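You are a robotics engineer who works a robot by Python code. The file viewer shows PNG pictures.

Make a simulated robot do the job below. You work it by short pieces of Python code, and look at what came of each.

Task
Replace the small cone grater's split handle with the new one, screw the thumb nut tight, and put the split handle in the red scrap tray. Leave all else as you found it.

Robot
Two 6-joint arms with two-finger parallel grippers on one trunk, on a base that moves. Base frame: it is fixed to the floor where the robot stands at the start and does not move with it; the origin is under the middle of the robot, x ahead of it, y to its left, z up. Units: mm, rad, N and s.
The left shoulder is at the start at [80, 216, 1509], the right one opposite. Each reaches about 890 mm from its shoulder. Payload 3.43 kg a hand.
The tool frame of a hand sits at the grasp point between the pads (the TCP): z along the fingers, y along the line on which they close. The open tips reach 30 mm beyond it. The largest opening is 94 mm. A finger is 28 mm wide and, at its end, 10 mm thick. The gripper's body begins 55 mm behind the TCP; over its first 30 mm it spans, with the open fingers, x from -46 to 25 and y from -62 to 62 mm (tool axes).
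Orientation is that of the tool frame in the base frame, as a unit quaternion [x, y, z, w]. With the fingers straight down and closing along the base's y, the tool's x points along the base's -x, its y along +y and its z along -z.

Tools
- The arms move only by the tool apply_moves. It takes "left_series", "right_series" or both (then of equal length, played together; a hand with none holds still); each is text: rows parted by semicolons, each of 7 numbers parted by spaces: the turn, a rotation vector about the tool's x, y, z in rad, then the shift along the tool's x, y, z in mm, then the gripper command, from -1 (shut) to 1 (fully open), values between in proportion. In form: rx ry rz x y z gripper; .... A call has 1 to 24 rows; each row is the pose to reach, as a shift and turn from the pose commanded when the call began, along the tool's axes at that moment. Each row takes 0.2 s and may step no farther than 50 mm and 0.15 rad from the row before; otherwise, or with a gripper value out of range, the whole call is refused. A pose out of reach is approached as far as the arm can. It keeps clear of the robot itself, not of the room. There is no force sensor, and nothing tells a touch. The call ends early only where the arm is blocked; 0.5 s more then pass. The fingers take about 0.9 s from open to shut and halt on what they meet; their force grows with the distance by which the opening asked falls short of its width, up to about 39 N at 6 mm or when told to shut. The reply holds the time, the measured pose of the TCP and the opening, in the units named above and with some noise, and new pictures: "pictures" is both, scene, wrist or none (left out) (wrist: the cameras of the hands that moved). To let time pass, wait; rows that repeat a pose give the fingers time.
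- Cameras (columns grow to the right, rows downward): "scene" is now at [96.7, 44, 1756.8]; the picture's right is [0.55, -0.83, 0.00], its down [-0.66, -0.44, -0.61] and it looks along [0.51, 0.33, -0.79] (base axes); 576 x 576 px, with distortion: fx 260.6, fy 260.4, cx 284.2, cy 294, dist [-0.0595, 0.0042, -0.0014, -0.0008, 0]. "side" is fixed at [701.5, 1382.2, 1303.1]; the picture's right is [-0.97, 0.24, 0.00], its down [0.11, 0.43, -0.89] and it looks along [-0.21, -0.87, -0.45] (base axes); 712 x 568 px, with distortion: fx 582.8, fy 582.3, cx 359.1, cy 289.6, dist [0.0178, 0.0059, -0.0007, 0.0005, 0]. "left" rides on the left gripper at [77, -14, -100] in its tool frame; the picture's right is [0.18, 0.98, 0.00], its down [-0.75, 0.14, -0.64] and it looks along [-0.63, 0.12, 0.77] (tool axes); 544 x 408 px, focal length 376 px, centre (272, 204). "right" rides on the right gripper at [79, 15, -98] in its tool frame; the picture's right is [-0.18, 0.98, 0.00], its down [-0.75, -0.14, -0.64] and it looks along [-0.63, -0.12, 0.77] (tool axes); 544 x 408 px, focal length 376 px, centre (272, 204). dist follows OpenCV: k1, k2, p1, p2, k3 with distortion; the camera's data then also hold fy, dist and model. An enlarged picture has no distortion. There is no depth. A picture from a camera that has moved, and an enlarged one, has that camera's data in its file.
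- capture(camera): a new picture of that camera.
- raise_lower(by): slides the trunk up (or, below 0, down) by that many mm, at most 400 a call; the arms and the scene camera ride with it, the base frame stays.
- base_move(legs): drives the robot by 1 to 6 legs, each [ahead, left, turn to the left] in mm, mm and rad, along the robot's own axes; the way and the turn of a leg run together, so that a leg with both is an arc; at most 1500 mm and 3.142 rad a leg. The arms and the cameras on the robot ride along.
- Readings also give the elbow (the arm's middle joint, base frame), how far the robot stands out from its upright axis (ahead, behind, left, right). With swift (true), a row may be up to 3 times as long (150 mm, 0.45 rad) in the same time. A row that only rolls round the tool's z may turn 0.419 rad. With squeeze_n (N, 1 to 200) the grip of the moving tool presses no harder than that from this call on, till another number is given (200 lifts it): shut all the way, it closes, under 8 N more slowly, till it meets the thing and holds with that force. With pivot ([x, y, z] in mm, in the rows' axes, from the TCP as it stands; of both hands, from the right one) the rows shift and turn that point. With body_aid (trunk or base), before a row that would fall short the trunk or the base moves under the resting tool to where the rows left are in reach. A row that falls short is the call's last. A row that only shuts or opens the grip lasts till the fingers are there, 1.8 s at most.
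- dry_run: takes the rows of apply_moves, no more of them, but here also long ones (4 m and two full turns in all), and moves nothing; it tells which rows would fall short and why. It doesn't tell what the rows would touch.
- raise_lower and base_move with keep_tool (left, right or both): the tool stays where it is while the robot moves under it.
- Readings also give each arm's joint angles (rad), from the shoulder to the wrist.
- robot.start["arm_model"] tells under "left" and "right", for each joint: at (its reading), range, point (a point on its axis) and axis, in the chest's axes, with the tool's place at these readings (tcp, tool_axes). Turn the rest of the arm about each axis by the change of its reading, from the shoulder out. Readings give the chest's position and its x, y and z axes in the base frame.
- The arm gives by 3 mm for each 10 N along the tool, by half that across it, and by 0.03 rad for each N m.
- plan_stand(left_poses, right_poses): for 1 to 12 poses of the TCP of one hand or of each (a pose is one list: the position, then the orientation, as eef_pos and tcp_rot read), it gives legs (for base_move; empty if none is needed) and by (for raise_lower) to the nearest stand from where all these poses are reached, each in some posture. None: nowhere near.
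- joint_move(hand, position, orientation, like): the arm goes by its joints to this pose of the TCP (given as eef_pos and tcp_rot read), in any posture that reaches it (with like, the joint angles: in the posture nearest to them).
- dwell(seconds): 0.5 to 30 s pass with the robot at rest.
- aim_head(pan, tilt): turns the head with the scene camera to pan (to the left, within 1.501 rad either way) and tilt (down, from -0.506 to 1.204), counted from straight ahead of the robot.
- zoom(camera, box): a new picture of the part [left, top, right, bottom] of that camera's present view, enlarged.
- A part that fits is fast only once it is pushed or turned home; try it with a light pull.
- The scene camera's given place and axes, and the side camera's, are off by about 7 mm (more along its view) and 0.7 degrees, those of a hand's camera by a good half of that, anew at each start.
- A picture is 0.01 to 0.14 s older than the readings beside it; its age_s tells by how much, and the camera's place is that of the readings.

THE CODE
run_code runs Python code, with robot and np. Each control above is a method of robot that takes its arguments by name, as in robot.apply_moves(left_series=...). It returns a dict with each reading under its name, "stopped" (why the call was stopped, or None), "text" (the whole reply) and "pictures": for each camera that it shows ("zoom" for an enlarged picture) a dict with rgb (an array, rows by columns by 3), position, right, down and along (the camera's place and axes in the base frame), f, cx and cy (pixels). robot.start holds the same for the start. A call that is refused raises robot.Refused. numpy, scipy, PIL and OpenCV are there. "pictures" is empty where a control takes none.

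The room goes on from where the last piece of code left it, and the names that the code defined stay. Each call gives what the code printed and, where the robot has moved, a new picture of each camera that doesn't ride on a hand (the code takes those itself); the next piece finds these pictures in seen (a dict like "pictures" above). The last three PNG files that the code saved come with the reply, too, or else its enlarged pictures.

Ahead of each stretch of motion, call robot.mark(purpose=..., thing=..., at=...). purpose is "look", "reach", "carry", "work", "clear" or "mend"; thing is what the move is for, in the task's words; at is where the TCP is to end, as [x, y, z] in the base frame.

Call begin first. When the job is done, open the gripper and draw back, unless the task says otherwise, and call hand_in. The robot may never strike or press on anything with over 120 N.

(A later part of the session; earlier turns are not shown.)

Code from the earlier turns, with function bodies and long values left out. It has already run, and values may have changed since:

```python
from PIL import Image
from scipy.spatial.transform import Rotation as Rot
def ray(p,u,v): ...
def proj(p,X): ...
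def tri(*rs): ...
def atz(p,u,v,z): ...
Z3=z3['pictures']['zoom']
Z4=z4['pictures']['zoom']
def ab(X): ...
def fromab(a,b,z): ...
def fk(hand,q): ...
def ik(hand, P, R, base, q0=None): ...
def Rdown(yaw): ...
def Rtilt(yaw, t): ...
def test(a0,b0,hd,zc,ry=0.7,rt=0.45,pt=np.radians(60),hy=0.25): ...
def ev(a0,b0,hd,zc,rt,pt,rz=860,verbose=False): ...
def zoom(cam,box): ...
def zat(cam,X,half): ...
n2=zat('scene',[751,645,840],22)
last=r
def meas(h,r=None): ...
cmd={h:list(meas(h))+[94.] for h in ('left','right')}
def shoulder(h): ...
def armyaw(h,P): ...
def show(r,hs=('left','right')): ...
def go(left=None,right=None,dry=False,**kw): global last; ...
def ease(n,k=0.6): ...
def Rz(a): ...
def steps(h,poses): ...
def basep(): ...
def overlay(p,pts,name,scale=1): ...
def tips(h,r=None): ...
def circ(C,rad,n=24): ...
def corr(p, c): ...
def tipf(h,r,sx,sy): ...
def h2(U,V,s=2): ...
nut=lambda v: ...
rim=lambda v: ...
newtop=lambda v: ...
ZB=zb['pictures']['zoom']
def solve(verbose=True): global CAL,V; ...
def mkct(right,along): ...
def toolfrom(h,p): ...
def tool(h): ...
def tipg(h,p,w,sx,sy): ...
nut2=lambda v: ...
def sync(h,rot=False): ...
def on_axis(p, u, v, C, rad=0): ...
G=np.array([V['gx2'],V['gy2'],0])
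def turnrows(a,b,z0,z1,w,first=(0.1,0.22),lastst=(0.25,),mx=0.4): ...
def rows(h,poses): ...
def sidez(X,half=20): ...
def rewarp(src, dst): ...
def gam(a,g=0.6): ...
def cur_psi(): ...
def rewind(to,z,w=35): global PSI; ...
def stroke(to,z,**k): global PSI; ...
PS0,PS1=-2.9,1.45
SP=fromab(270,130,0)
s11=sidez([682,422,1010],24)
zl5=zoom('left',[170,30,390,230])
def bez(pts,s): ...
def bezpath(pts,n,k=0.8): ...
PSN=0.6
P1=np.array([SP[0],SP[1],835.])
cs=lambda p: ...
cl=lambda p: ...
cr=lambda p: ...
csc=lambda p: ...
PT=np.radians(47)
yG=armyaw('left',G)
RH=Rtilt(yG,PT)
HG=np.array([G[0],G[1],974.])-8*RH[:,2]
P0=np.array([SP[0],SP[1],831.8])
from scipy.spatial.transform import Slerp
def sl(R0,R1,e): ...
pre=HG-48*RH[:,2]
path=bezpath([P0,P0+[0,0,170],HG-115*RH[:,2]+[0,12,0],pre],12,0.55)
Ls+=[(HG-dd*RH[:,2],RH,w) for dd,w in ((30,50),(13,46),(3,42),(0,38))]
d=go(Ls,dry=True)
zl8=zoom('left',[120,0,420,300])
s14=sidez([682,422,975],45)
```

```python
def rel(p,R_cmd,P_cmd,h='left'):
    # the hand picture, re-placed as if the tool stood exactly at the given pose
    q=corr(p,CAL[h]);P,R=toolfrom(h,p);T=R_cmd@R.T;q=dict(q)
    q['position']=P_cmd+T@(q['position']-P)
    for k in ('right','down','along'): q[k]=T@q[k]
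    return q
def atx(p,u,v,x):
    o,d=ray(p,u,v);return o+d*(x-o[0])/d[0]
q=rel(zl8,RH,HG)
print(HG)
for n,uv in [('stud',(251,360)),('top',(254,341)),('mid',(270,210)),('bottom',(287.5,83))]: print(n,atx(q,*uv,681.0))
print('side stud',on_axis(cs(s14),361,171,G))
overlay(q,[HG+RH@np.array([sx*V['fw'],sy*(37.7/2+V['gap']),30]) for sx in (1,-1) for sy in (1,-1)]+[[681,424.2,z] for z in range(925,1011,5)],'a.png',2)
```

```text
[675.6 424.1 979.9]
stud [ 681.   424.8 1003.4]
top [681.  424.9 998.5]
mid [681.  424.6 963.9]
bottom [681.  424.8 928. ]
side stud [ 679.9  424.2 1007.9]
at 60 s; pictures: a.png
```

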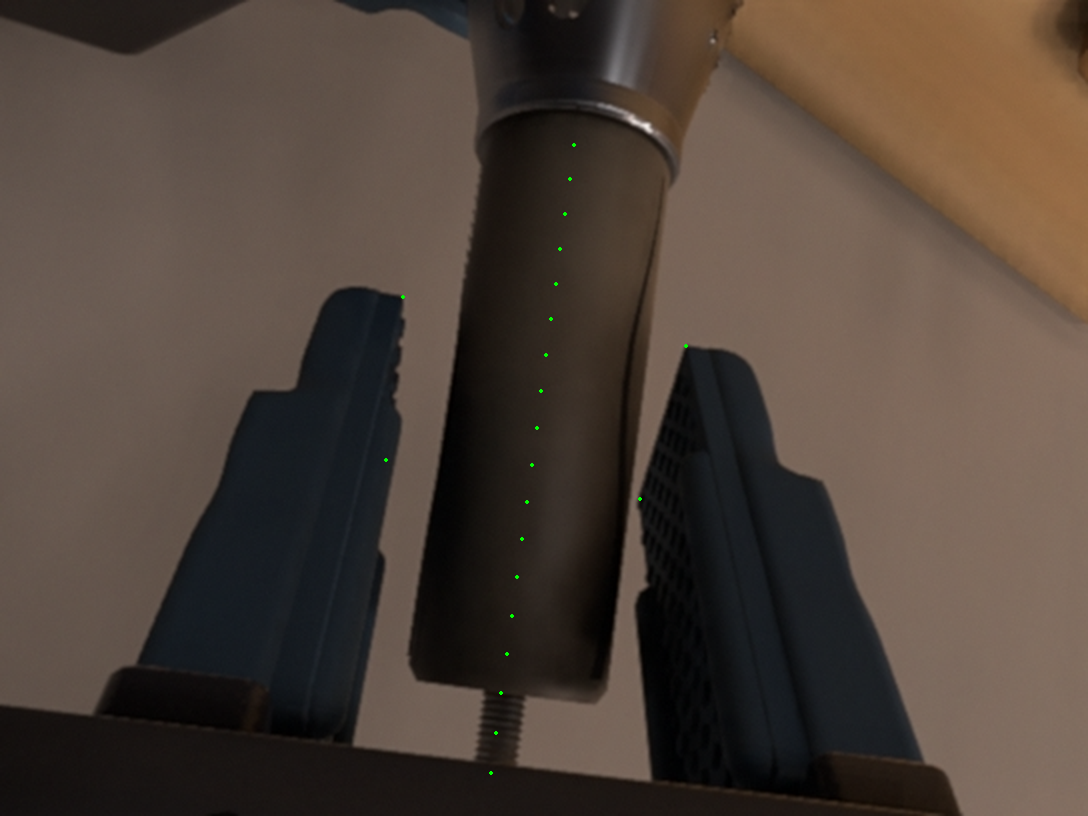

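```python
HG=HG+[0,0.6,0]
go([(HG,RH,0)])
zl9=zoom('left',[120,0,420,300]);s15=sidez([682,422,975],45)
robot.mark(purpose='work',thing='split handle (draw off the stud)',at=(HG+[0,0,96]).tolist())
go([(HG+[0,0,dz],RH,0) for dz in (3,9,18)])
zl10=zoom('left',[120,0,420,300]);s16=sidez([682,422,975],45)
```

```text
t 60.7 stopped None chest [138.3, 185.7, 1469.6]
left [674.4 423.2 979.4] err [-1.2 -1.5 -0.5] rot err [-2. -1.  4.] w 28.3 q [-0.284, 0.079, 0.0, 1.662, -0.003, -0.988, 0.009]
t 61.7 stopped None chest [138.2, 185.8, 1469.6]
left [676.1 422.5 997.8] err [ 0.5 -2.2 -0.1] rot err [-2. -1.  4.] w 28.3 q [-0.286, 0.082, 0.0, 1.717, -0.005, -1.047, 0.01]
at 62 s; pictures: scene, side, 116_zoom.png, 118_zoom.png, 119_zoom.png
```

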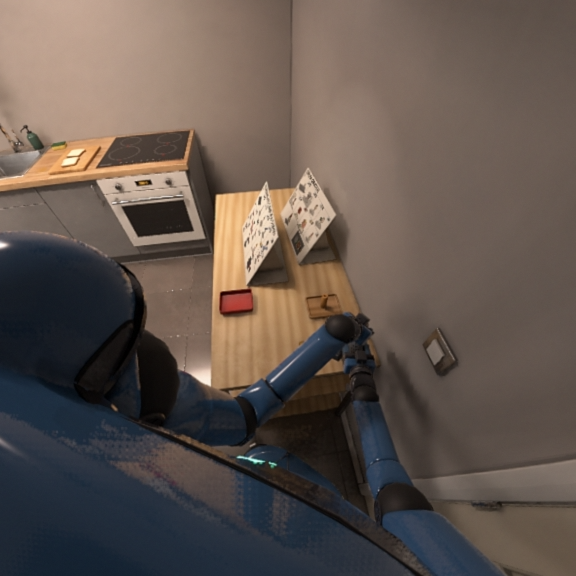

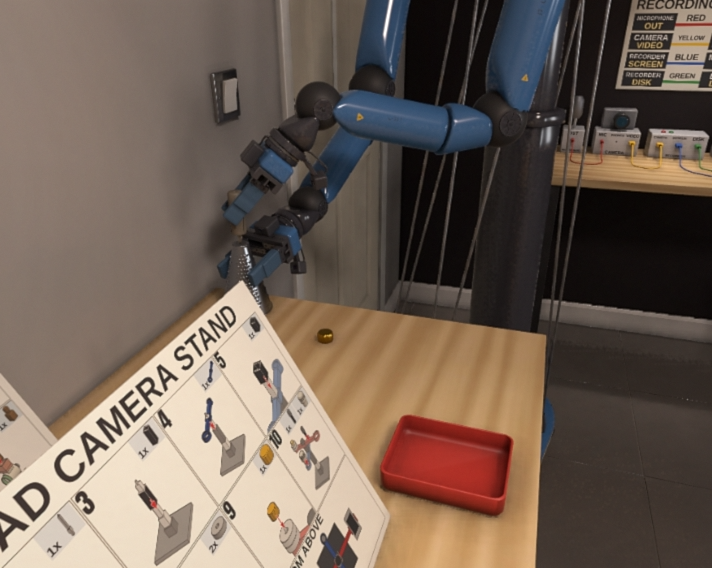

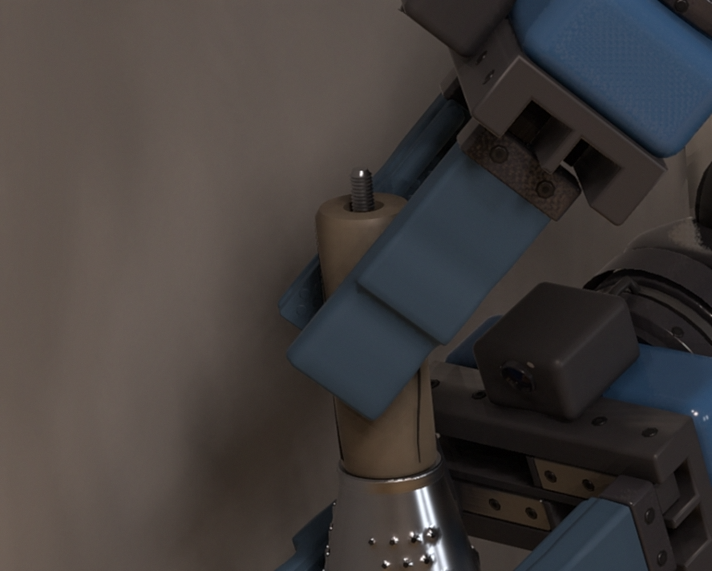

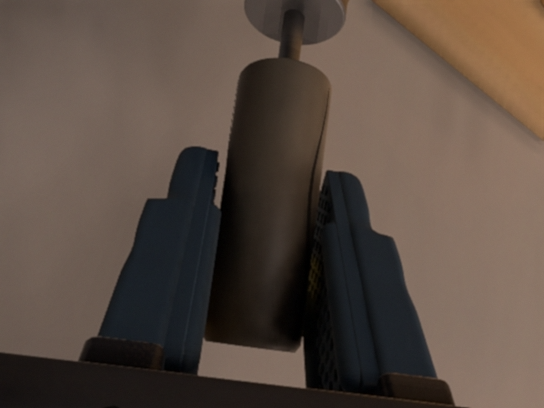

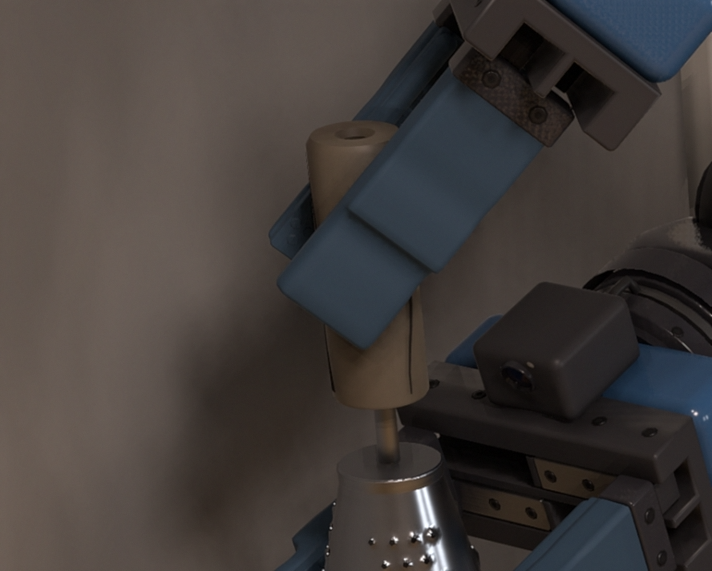

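```python
go([(HG+[0,0,dz],RH,0) for dz in (30,50,70,86,96)])
zl11=zoom('left',[220,0,360,105]);s17=sidez([682,422,1015],24);zl11w=zoom('left',[120,0,420,300])
cn=[tri(ray(csc(Z3),*a),ray(cs(Z4),*b))[0] for a,b in [((100,374),(515,430)),((183,351),(68,325)),((196,395),(155,122)),((112,420),(548,200))]]
RC=np.mean(cn,0);print(RC)
yR=armyaw('left',RC);RR=Rtilt(yR,PT)
HR=np.array([RC[0],RC[1],803+47.])-8*RR[:,2]
P0=cmd['left'][0]
path=bezpath([P0,[620,560,1085],HR+[10,-30,170],HR+[0,0,12]],16,0.7)
Ls=[(P,Rtilt(armyaw('left',P),PT),0) for P,e in path]
print(steps('left',Ls),HR);print([np.round(l[0]).tolist() for l in Ls])
d=go(Ls,dry=True)
Image.fromarray(gam(zl11['rgb'],.7)).save('a.png');Image.fromarray(gam(s17['rgb'],.7)).save('b.png')
```

```text
t 63.0 stopped None chest [138.3, 185.8, 1469.6]
left [ 674.6  425.8 1075.5] err [-1.   1.1 -0.4] rot err [-4. -1.  3.] w 28.3 q [-0.283, 0.131, 0.0, 1.908, -0.002, -1.286, 0.005]
[477.  893.3 824.5]
(np.float64(50.53210661379832), 0.0989584126203223) [473.9 888.8 855.9]
[[670.0, 438.0, 1077.0], [661.0, 459.0, 1077.0], [650.0, 486.0, 1076.0], [635.0, 519.0, 1073.0], [619.0, 557.0, 1068.0], [601.0, 599.0, 1061.0], [581.0, 643.0, 1051.0], [562.0, 687.0, 1038.0], [542.0, 731.0, 1021.0], [524.0, 772.0, 1001.0], [508.0, 809.0, 979.0], [495.0, 839.0, 954.0], [485.0, 862.0, 928.0], [478.0, 877.0, 903.0], [475.0, 885.0, 882.0], [474.0, 889.0, 868.0]]
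every row is in reach
at 63 s; pictures: scene, side, a.png, b.png
```

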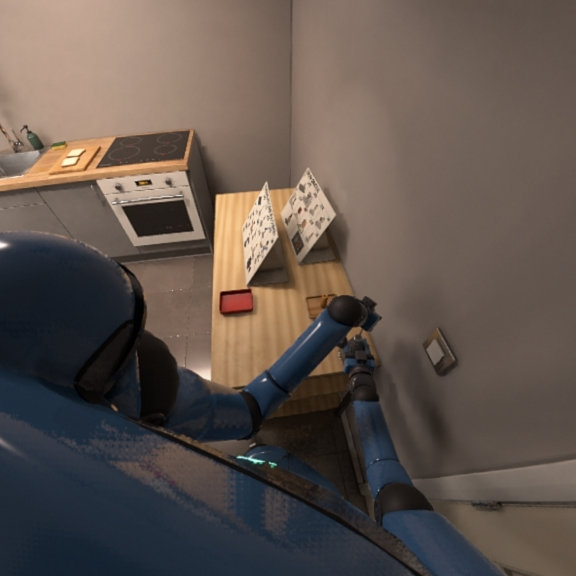

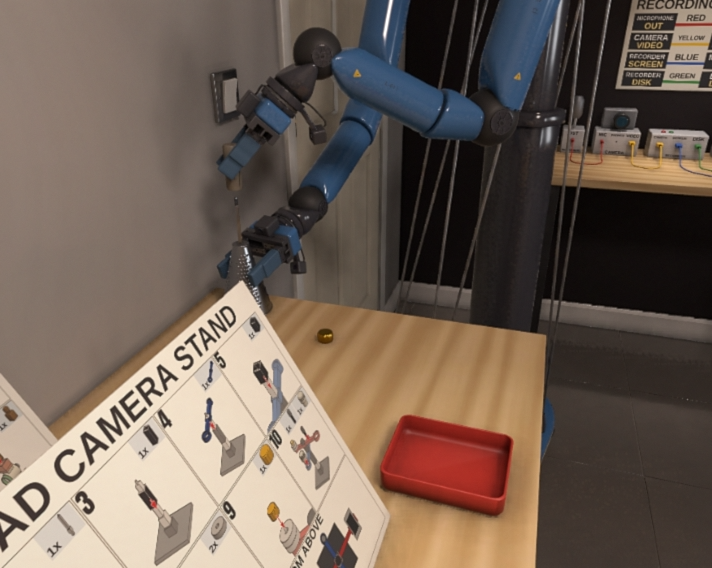

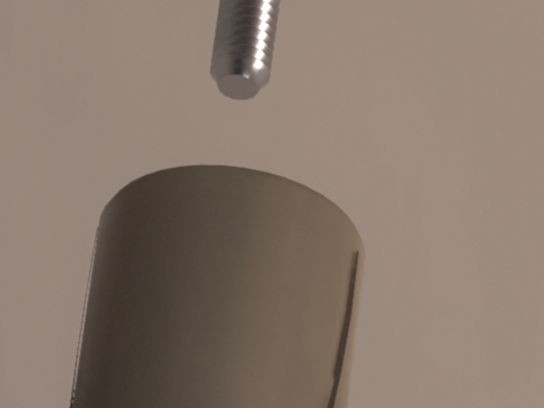

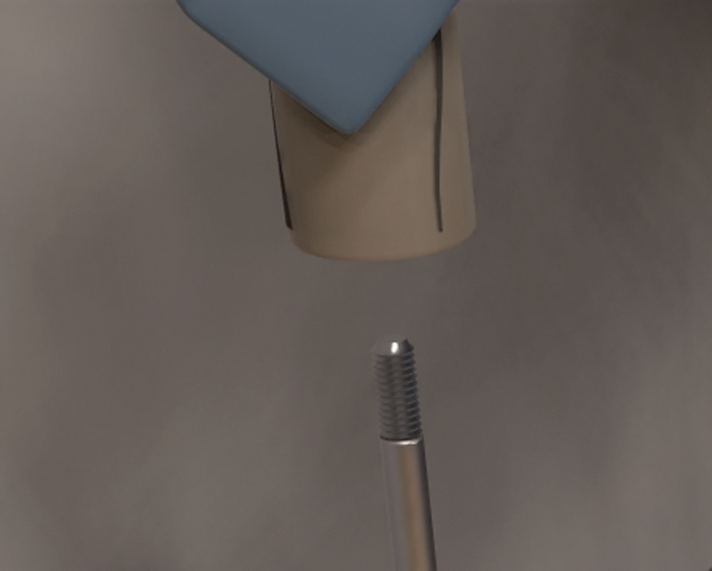

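```python
path=bezpath([P0,[620,560,1085],HR+[10,-30,170],HR+[0,0,7]],17,0.7)
Ls=[(P,Rtilt(armyaw('left',P),PT),0) for P,e in path]
print(steps('left',Ls))
robot.mark(purpose='carry',thing='split handle to the red scrap tray',at=HR.tolist())
go(Ls)
s18=sidez([RC[0],RC[1],830],70);zl12=zoom('left',[120,0,420,300])
print(tool('left')[0])
```

```text
(np.float64(48.0085365984446), 0.0940386107444216)
t 66.7 stopped None chest [138.1, 185.9, 1469.6]
left [473.8 889.7 862.3] err [-0.1  0.9 -0.6] rot err [-2.  2. -0.] w 28.3 q [0.672, 0.286, 0.0, 1.014, -0.002, -0.552, 0.003]
[474.2 890.  862.6]
at 67 s; pictures: scene, side, 128_zoom.png, 129_zoom.png
```

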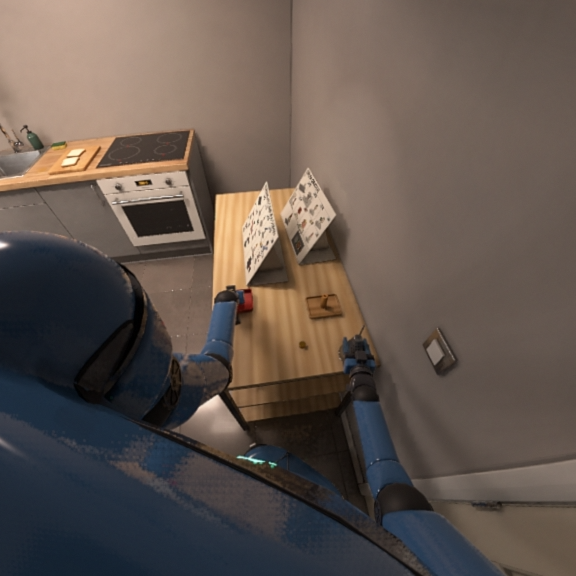

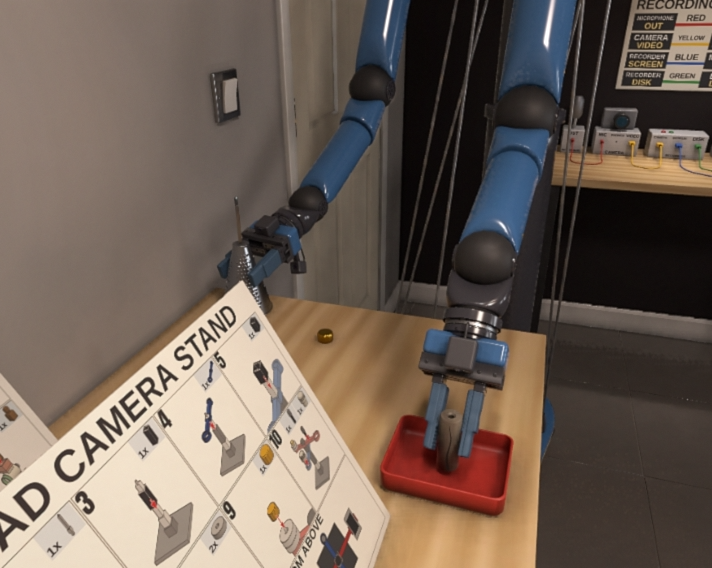

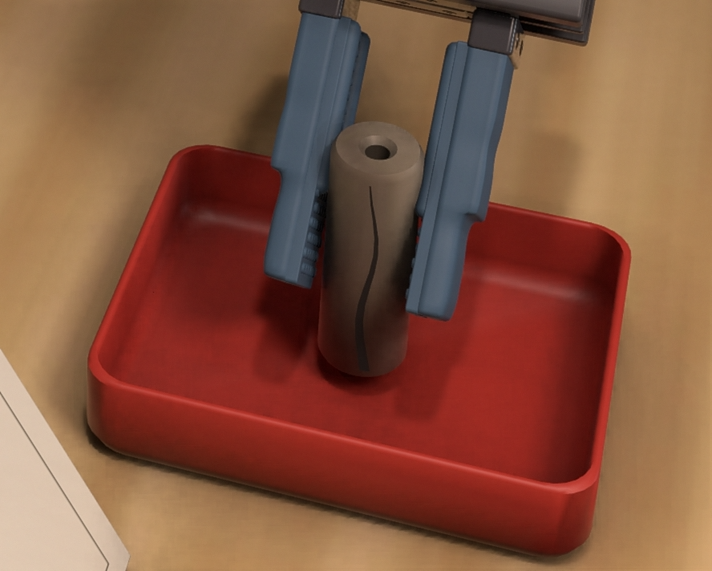

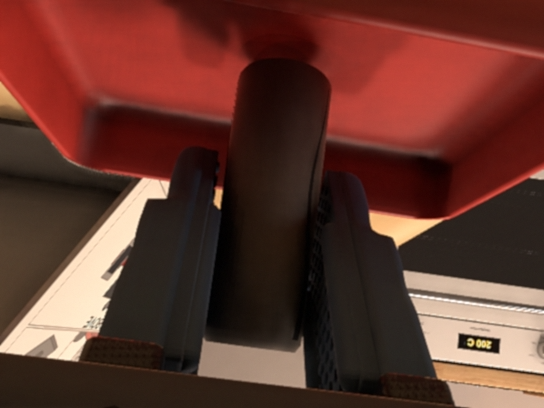

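```python
Pd=HR+[0,0,-0.3]
go([(HR+[0,0,3],RR,0),(Pd,RR,0)])
s19=sidez([RC[0],RC[1],830],70)
print(tool('left')[0])
Image.fromarray(gam(s19['rgb'],.8)).save('a.png')
NH=np.array([V['nx'],V['ny'],V['nz']]);yN=armyaw('left',NH);RN=Rtilt(yN,PT)
HN=NH+[0,0,-9]-14*RN[:,2]
print(HN,ik('left',HN,RN,basep())[:2])
```

```text
t 67.5 stopped None chest [138.1, 185.9, 1469.6]
left [473.8 888.9 855.6] err [-0.1  0.1  0. ] rot err [-0.  0. -2.] w 28.3 q [0.674, 0.295, 0.0, 0.981, 0.0, -0.527, 0.0]
[473.1 889.8 856.5]
[743.1 642.8 876.8] (array([ 0.1,  0.5,  0. ,  0.7, -0. , -0.5,  0. ]), 3.6692667572297406e-13)
at 68 s; pictures: scene, side, a.png
```

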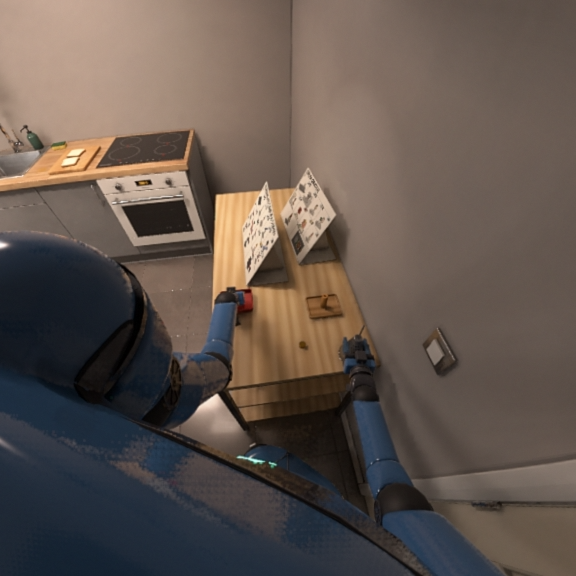

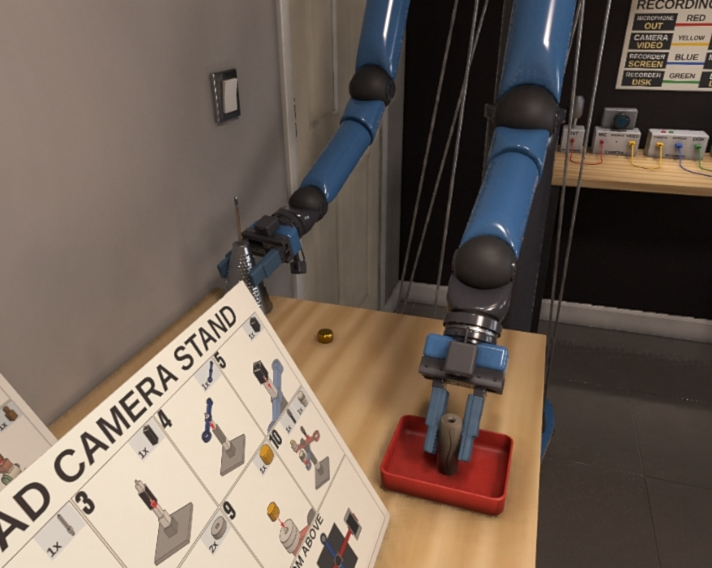

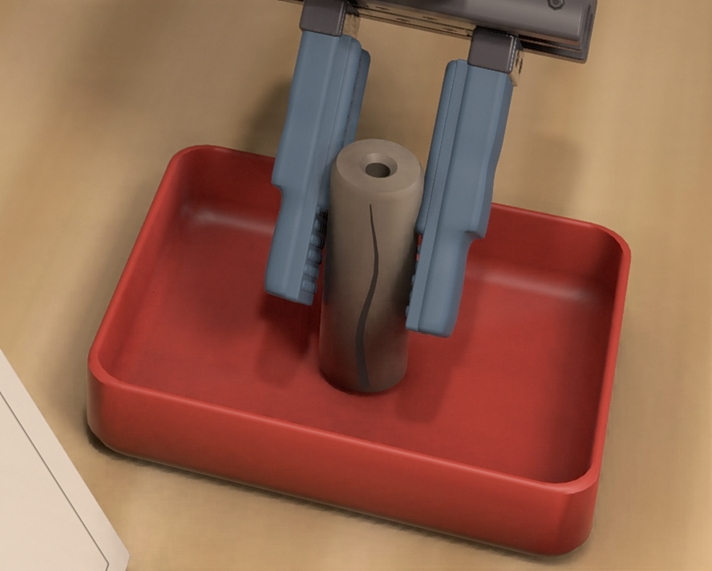

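```python
robot.mark(purpose='clear',thing='split handle',at=(Pd-55*RR[:,2]).tolist())
go([(Pd,RR,50)])
pre=HN-52*RN[:,2]
Ls=[(Pd-dd*RR[:,2],RR,50) for dd in (10,30)]
path=bezpath([Pd-30*RR[:,2],Pd-105*RR[:,2],HN-140*RN[:,2],pre],11,0.45)
Ls+=[(P,Rtilt(armyaw('left',P),PT),50) for P,e in path]
print(steps('left',Ls));print([np.round(l[0]).tolist() for l in Ls])
d=go(Ls,dry=True)
if 'short' not in d['text']:
    robot.mark(purpose='reach',thing='new handle',at=HN.tolist())
    go(Ls)
    zl13=zoom('left',[150,0,430,210]);n3=zat('scene',[752,646,845],18)
    pr_=robot.capture(camera='right')['pictures']['right'];u,v=proj(cr(pr_),NH);zr3=zoom('right',[u-50,0,u+50,90])
    overlay(cl(zl13),circ(NH,12)+[NH]+circ(NH-[0,0,71],12.7),'a.png',2)
    overlay(csc(n3),circ(NH,12)+[NH],'b.png',1)
    overlay(cr(zr3),circ(NH,12)+[NH],'c.png',1)
```

```text
t 68.3 stopped None chest [138.1, 185.9, 1469.6]
left [474.9 888.5 856.8] err [ 1.  -0.3  1.2] rot err [-1.  0. -1.] w 49.4 q [0.672, 0.293, 0.0, 0.983, -0.002, -0.527, 0.003]
(np.float64(44.21737331525417), 0.08510801438534095)
[[470.0, 883.0, 863.0], [462.0, 872.0, 877.0], [461.0, 855.0, 893.0], [470.0, 831.0, 907.0], [488.0, 803.0, 920.0], [512.0, 773.0, 930.0], [540.0, 741.0, 938.0], [572.0, 710.0, 943.0], [604.0, 682.0, 946.0], [636.0, 658.0, 945.0], [666.0, 639.0, 939.0], [692.0, 630.0, 929.0], [710.0, 630.0, 915.0]]
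every row is in reach
t 72.0 stopped None chest [138.2, 185.9, 1469.6]
left [709.5 629.2 913.9] err [-0.5 -0.8 -0.9] rot err [ 6. -1.  3.] w 49.4 q [0.065, 0.316, 0.0, 1.14, -0.012, -0.703, 0.01]
at 72 s; pictures: scene, side, a.png, b.png, c.png
```

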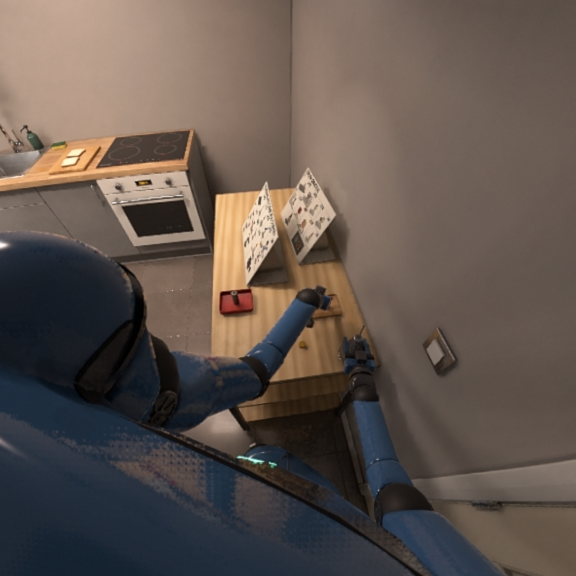

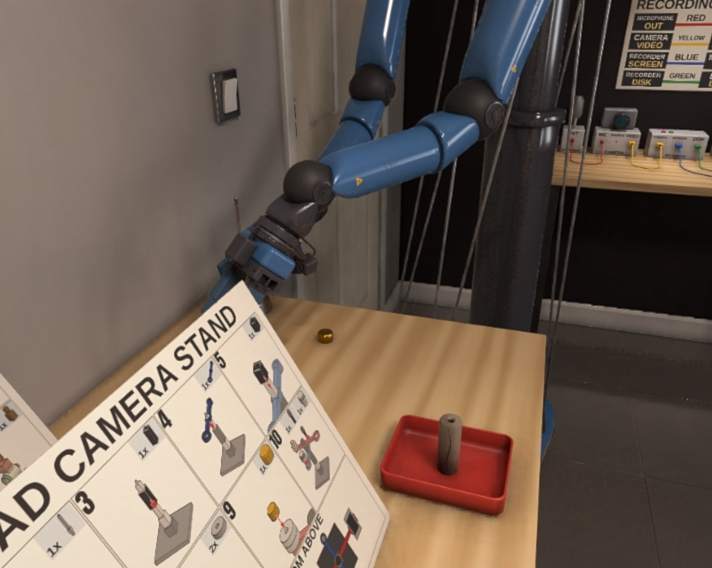

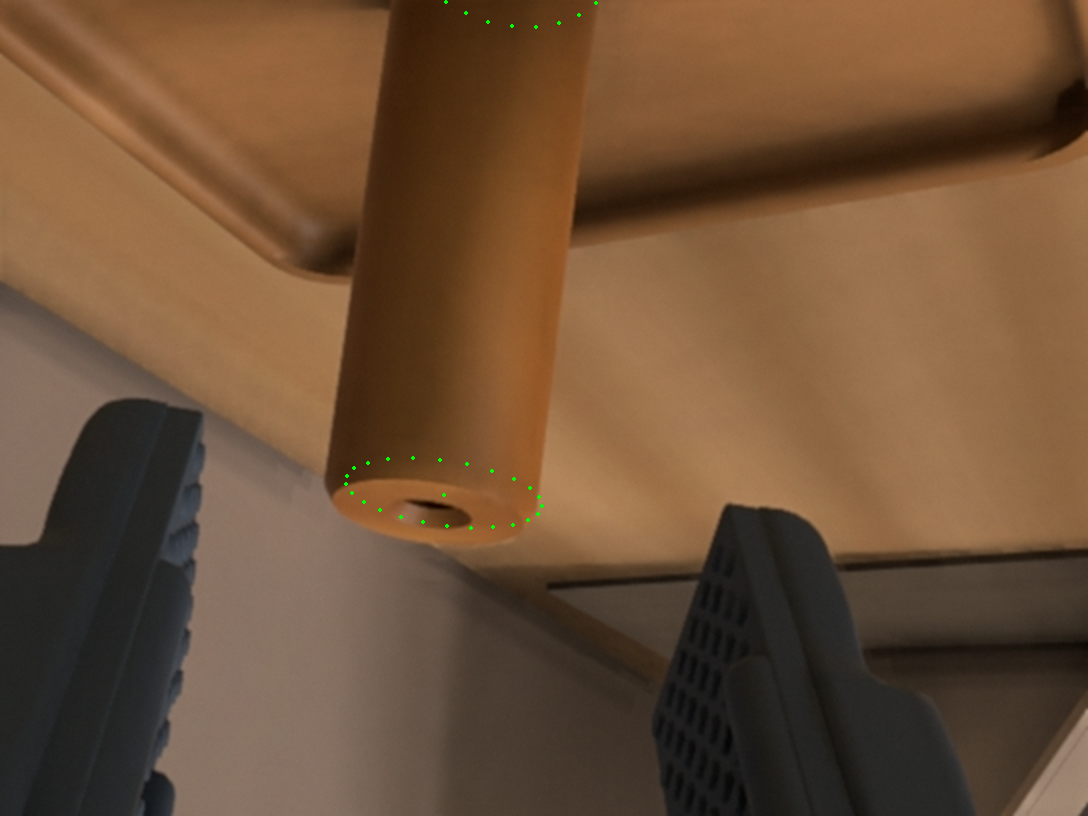

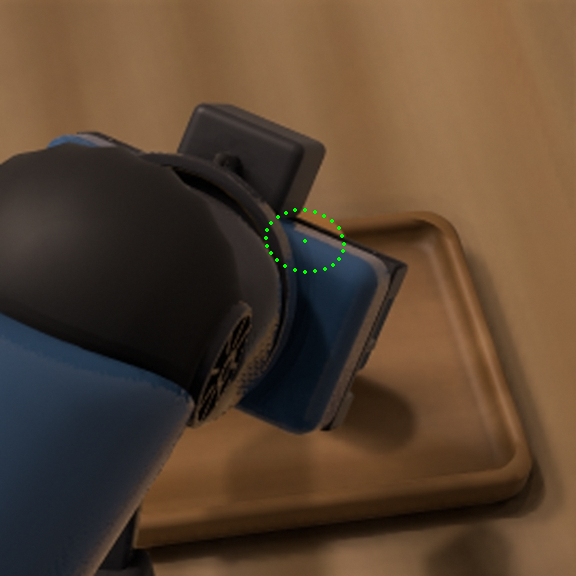

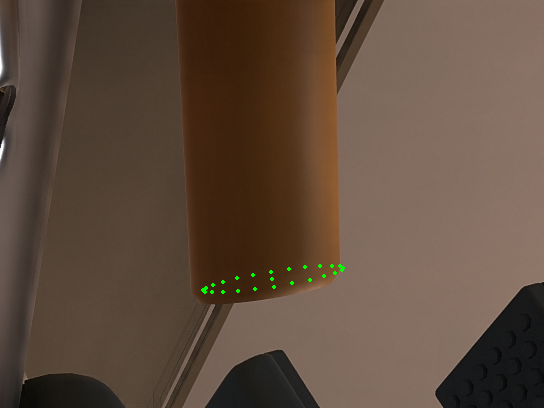

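```python
ql=rel(zl13,cmd['left'][1],cmd['left'][0])
X1=tri(ray(ql,*h2(430,513)),ray(cr(zr3),266,287));X2=tri(ray(cl(zl13),*h2(430,513)),ray(cr(zr3),266,287))
X3=tri(ray(ql,*h2(430,513)),ray(cr(zr3),266,287),ray(csc(n2),307,233),ray(csc(ZB),266,218))
print(X1,X2,X3)
# width check: the handle's silhouette in the left picture against the old one's
def width(p,a,b,X):
    o,d1=ray(p,*a);_,d2=ray(p,*b);return np.arccos(d1@d2)*np.linalg.norm(np.array(X)-o)
print(width(ql,h2(328,470),h2(541,492),X1[0]-[0,0,3]),width(rel(zl8,RH,HG),h2(409,650),h2(609,670),[680.5,424.8,995]))
```

```text
(array([753.6, 646.1, 877.2]), [0.5173584847384295, 0.5173584847380318]) (array([753.3, 645.6, 877.2]), [0.5452842002142746, 0.5452842002143311]) (array([751.6, 645.1, 877.2]), [1.1822627727079498, 1.1182499532564827, 0.6895785488208107, 0.9989880380062959])
26.068404235216498 25.52840557673148
at 72 s; pictures: none, as the robot has not moved
```

```python
NH=atx(ql,*h2(430,513),752.3);print(NH)
yN=armyaw('left',NH);RN=Rtilt(yN,PT)
HN=NH+[0,0,-9]-14*RN[:,2]
robot.mark(purpose='reach',thing='new handle',at=HN.tolist())
go([(HN-dd*RN[:,2],RN,w) for dd,w in ((38,48),(19,44),(5,40),(0,37))]+[(HN,RN,0)])
zl14=zoom('left',[120,0,420,300])
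q=rel(zl14,RN,HN)
overlay(q,circ(NH,12)+[NH]+circ(NH-[0,0,71],12.7),'a.png',2)
```

```text
[752.3 645.2 878.2]
t 73.6 stopped None chest [138.1, 185.8, 1469.6]
left [744.2 641.  879.7] err [ 0.8 -0.8  0.3] rot err [1. 3. 3.] w 24.1 q [0.065, 0.508, 0.0, 0.719, -0.01, -0.482, 0.012]
at 74 s; pictures: scene, side, a.png
```

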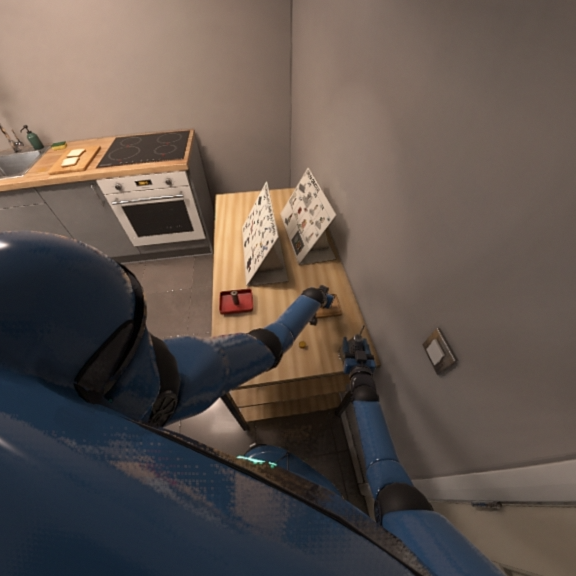

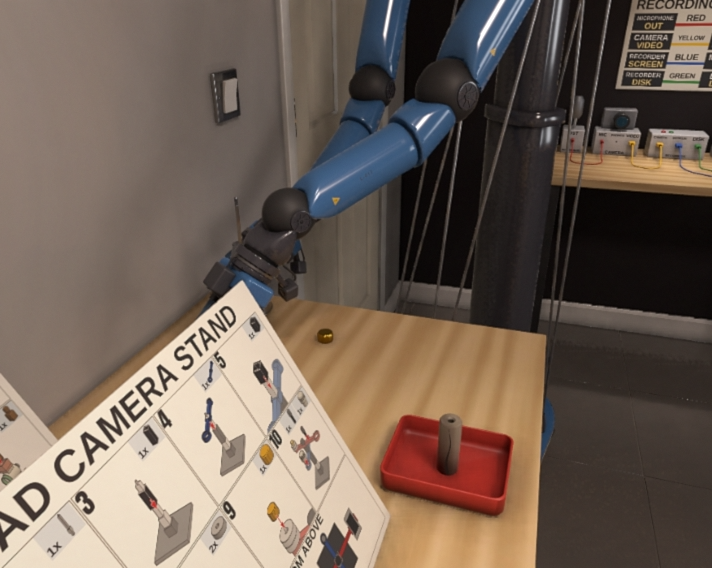

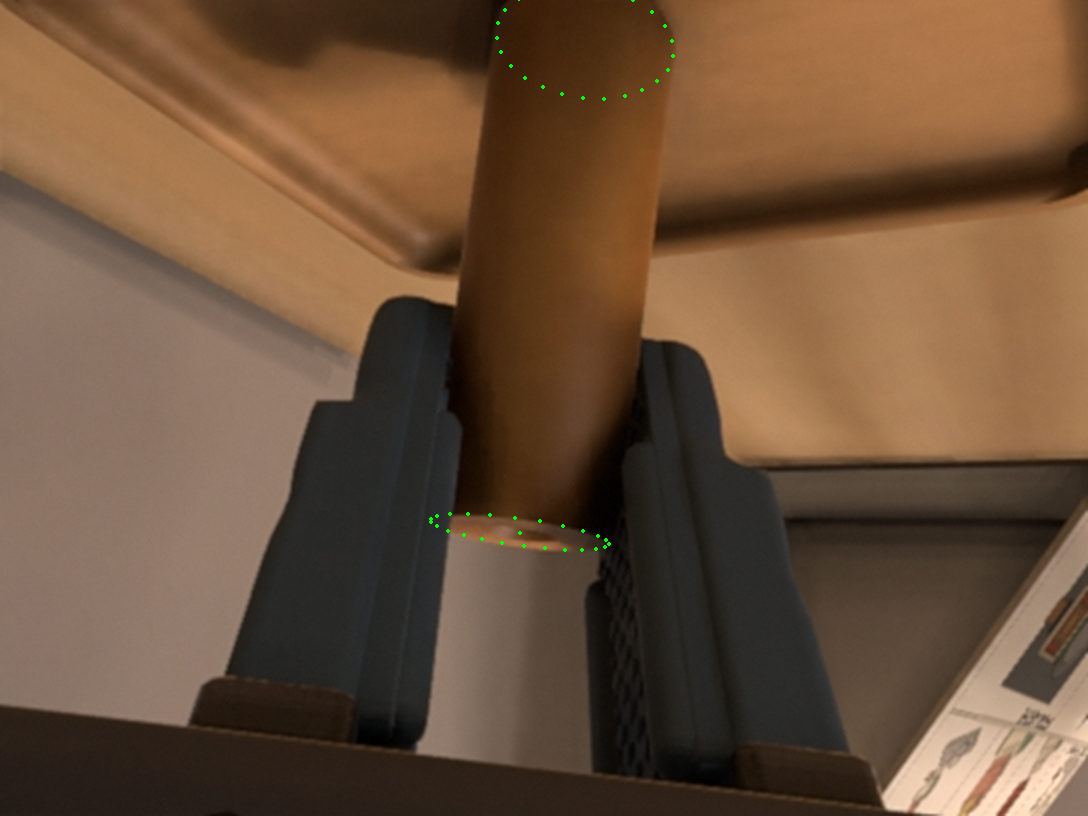

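```python
print('stud tip, old pose',atx(rel(zl11,RH,HG+[0,0,96]),238,86,680.5),'old bottom',atx(rel(zl11,RH,HG+[0,0,96]),231,238,680.5),'side',on_axis(cs(s17),392,338,G))
ST=np.array([680.8,424.6,1008.6])
HS=ST+[0,0,8+71-9]-14*RH[:,2]
P0=cmd['left'][0]
path=bezpath([P0,P0+[0,0,150],HS+[8,110,45],HS+[0,0,0]],12,0.8)
Ls=[(P,Rtilt(armyaw('left',P),PT),0) for P,e in path[:-1]]+[(HS,RH,0)]
print(steps('left',Ls));print([np.round(l[0]).tolist() for l in Ls])
d=go(Ls,dry=True)
if 'short' not in d['text']:
    robot.mark(purpose='carry',thing='new handle onto the stud',at=(HS-[0,0,89]).tolist())
    go(Ls)
    s20=sidez([682,422,1035],40);zl15=zoom('left',[120,0,420,300]);n4=zat('scene',[681,424,1010],16)
    Image.fromarray(gam(s20['rgb'],.7)).save('a.png');Image.fromarray(gam(n4['rgb'],.7)).save('b.png');Image.fromarray(gam(zl15['rgb'],.7)).save('c.png')
```

```text
stud tip, old pose [ 680.5  423.3 1009. ] old bottom [ 680.5  424.6 1024.5] side [ 680.1  424.2 1008.7]
(np.float64(43.98296362446937), 0.06025242767005227)
[[743.0, 642.0, 891.0], [742.0, 640.0, 911.0], [740.0, 636.0, 940.0], [735.0, 626.0, 975.0], [726.0, 609.0, 1012.0], [715.0, 585.0, 1047.0], [702.0, 553.0, 1075.0], [690.0, 518.0, 1092.0], [680.0, 484.0, 1099.0], [675.0, 455.0, 1098.0], [672.0, 435.0, 1093.0], [671.0, 424.0, 1089.0]]
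every row is in reach
t 76.6 stopped None chest [138.3, 185.9, 1469.6]
left [ 672.3  424.9 1088.6] err [ 1.   0.5 -0.2] rot err [-1. -3.  2.] w 24.1 q [-0.279, 0.136, 0.0, 1.941, 0.0, -1.321, 0.002]
at 77 s; pictures: scene, side, a.png, b.png, c.png
```

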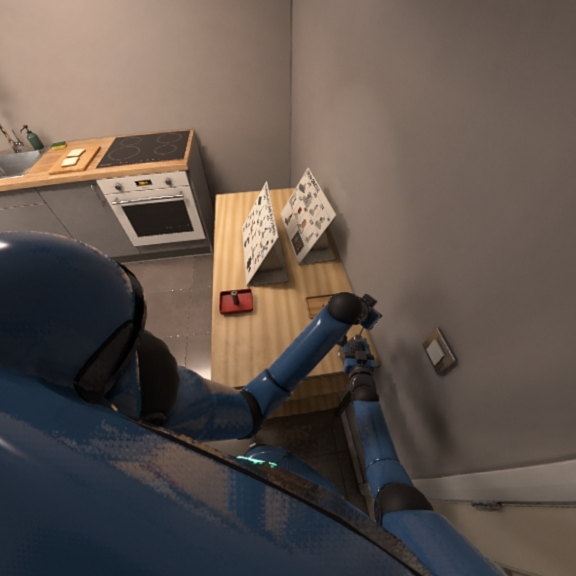

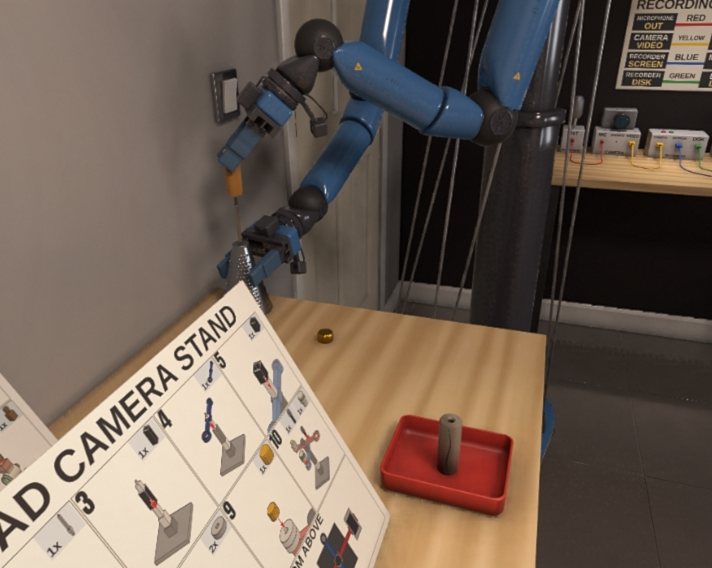

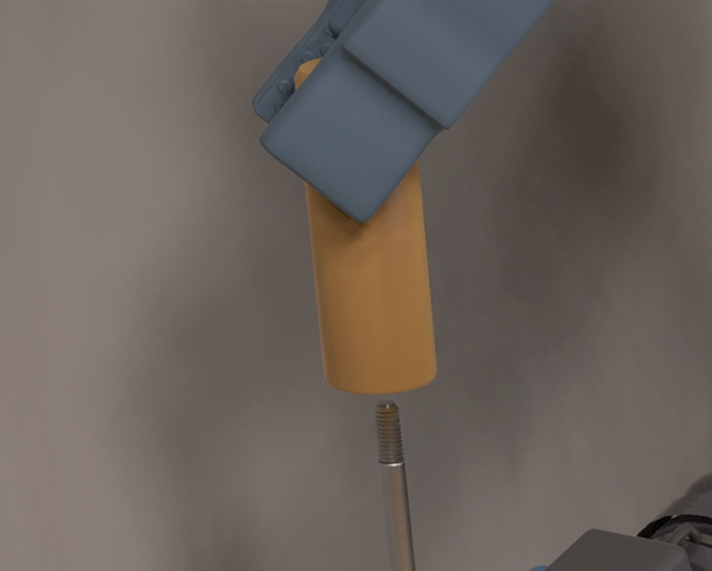

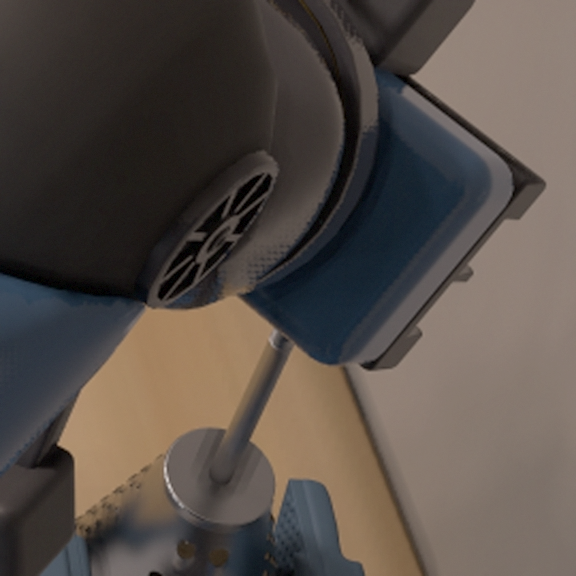

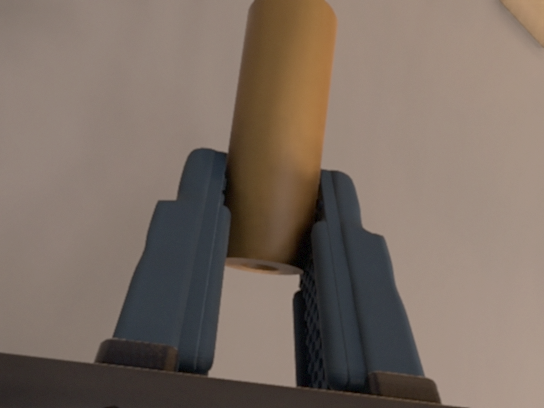

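```python
c=cs(s20)
print('handle bottom',on_axis(c,381,376,G),'handle upper',on_axis(c,(306+419)/2,175,G),'stud tip',on_axis(c,387.5,403,G),'stud low',on_axis(c,402.5,565,G))
print('cam-derived now',tool('left')[0],'then',toolfrom('left',zl11)[0],'stud by that picture',atx(cl(zl11),238,86,680.5),atx(cl(zl8),251,360,680.5),atx(cl(zl10),291,35,680.5))
pfull=robot.capture(camera='left')['pictures']['left']
Image.fromarray(gam(np.hstack([zl11w['rgb'],zl15['rgb']]),.7)).save('a.png');Image.fromarray(gam(pfull['rgb'],.7)).save('b.png')
q=rel(zl15,RH,HS);print('in hand',atx(q,293,22,681),atx(q,262,266,681))
```

```text
handle bottom [ 680.7  424.2 1014.8] handle upper [ 680.3  424.2 1061.8] stud tip [ 679.9  424.2 1008.3] stud low [680.2 424.2 968.6]
cam-derived now [ 674.2  425.7 1089. ] then [ 674.6  423.6 1076.9] stud by that picture [ 680.5  422.1 1009.7] [ 680.5  424.  1002.9] [680.5 423.1 931.9]
in hand [ 681.   424.9 1016. ] [ 681.   425.3 1087.4]
at 77 s; pictures: a.png, b.png
```

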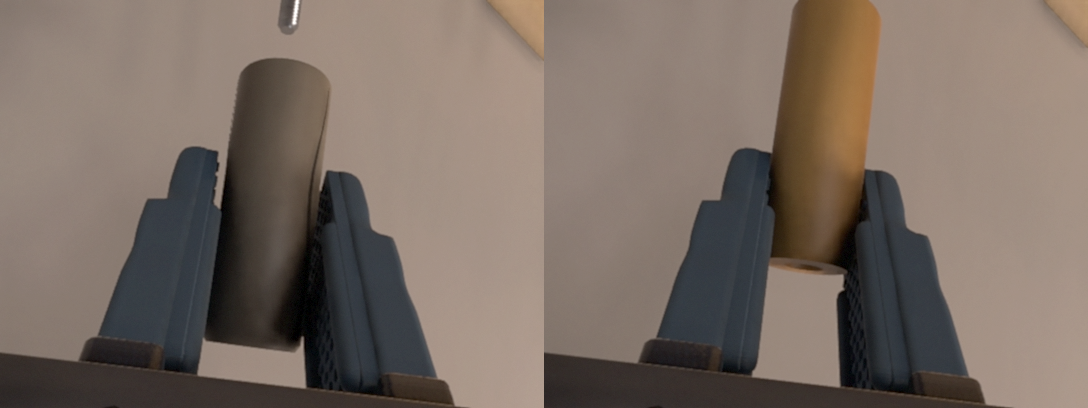

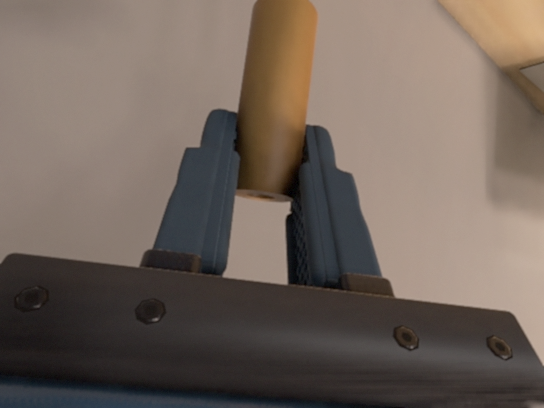

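```python
HS2=HS+[-0.7,-2.0,0]
robot.mark(purpose='work',thing='new handle (slide it on the stud)',at=(HS2-[0,0,88]).tolist())
go([(HS2-[0,0,dz],RH,0) for dz in (1.5,4,7,10,13)])
s21=sidez([682,422,1035],40);zl16=zoom('left',[120,0,420,300])
print(tool('left')[0],last['right_eef_pos'])
Image.fromarray(gam(np.hstack([s20['rgb'][:,200:560],s21['rgb'][:,200:560]]),.7)).save('a.png');Image.fromarray(gam(np.hstack([zl15['rgb'],zl16['rgb']]),.7)).save('b.png')
```

```text
t 77.9 stopped None chest [138.5, 186.0, 1469.6]
left [ 671.7  423.2 1076.4] err [1.1 0.8 0.6] rot err [-1. -9.  2.] w 24.1 q [-0.286, 0.117, 0.0, 1.92, -0.005, -1.278, 0.009]
[ 671.1  422.5 1075.5] [674.9, 417.1, 880.0]
at 78 s; pictures: scene, side, a.png, b.png
```

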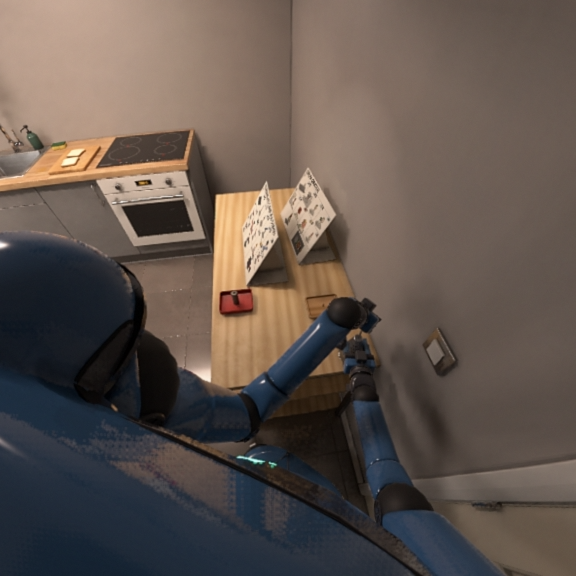

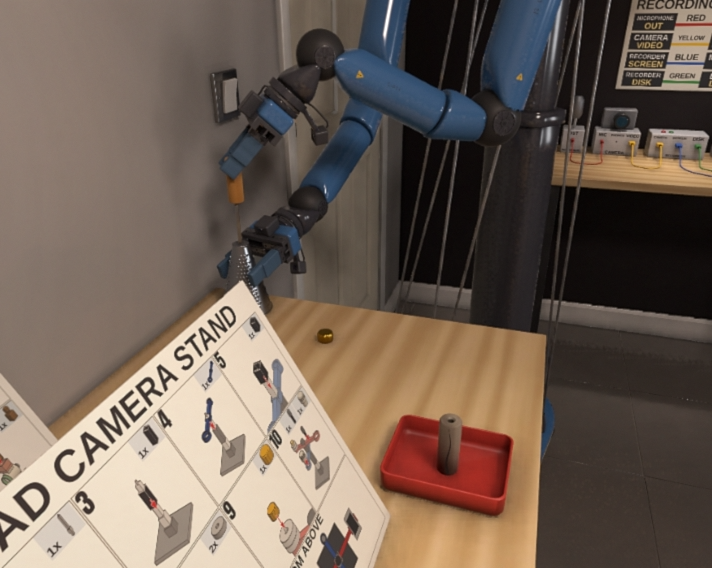

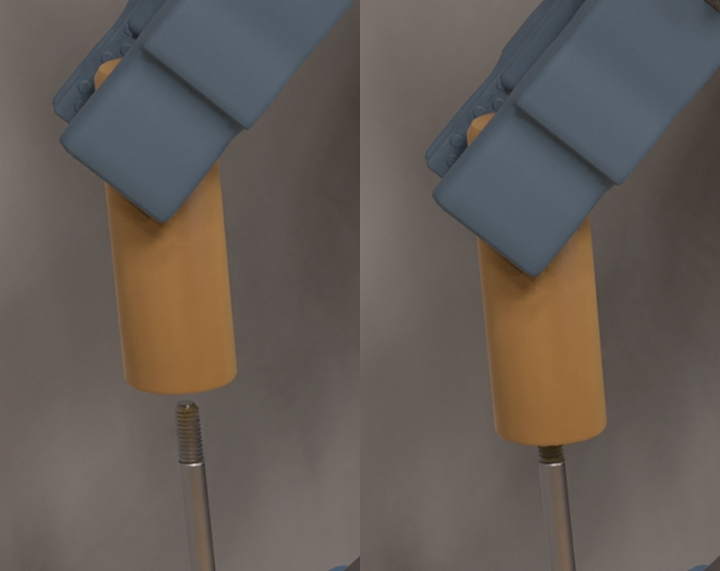

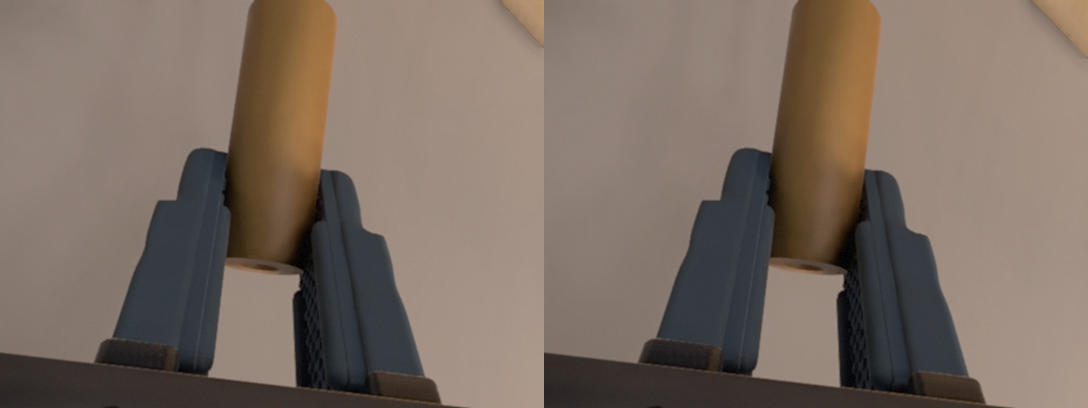

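```python
go([(HS2-[0,0,dz],RH,0) for dz in (19,29,42,56,69,79,85,88,89.3)])
s22=sidez([682,422,975],45);zl17=zoom('left',[120,0,420,300])
print(tool('left')[0],last['right_eef_pos'])
Image.fromarray(gam(np.hstack([s15['rgb'][:,220:560],s22['rgb'][:,220:560]]),.7)).save('a.png');Image.fromarray(gam(np.hstack([zl16['rgb'],zl17['rgb']]),.7)).save('b.png')
```

```text
t 79.9 stopped None chest [138.2, 185.7, 1469.6]
left [ 671.4  422.6 1001.3] err [0.8 0.2 1.8] rot err [-1. -6.  2.] w 24.1 q [-0.284, 0.072, 0.0, 1.733, -0.003, -1.047, 0.007]
[670.5 424.1 999.9] [674.6, 417.1, 880.1]
at 80 s; pictures: scene, side, a.png, b.png
```

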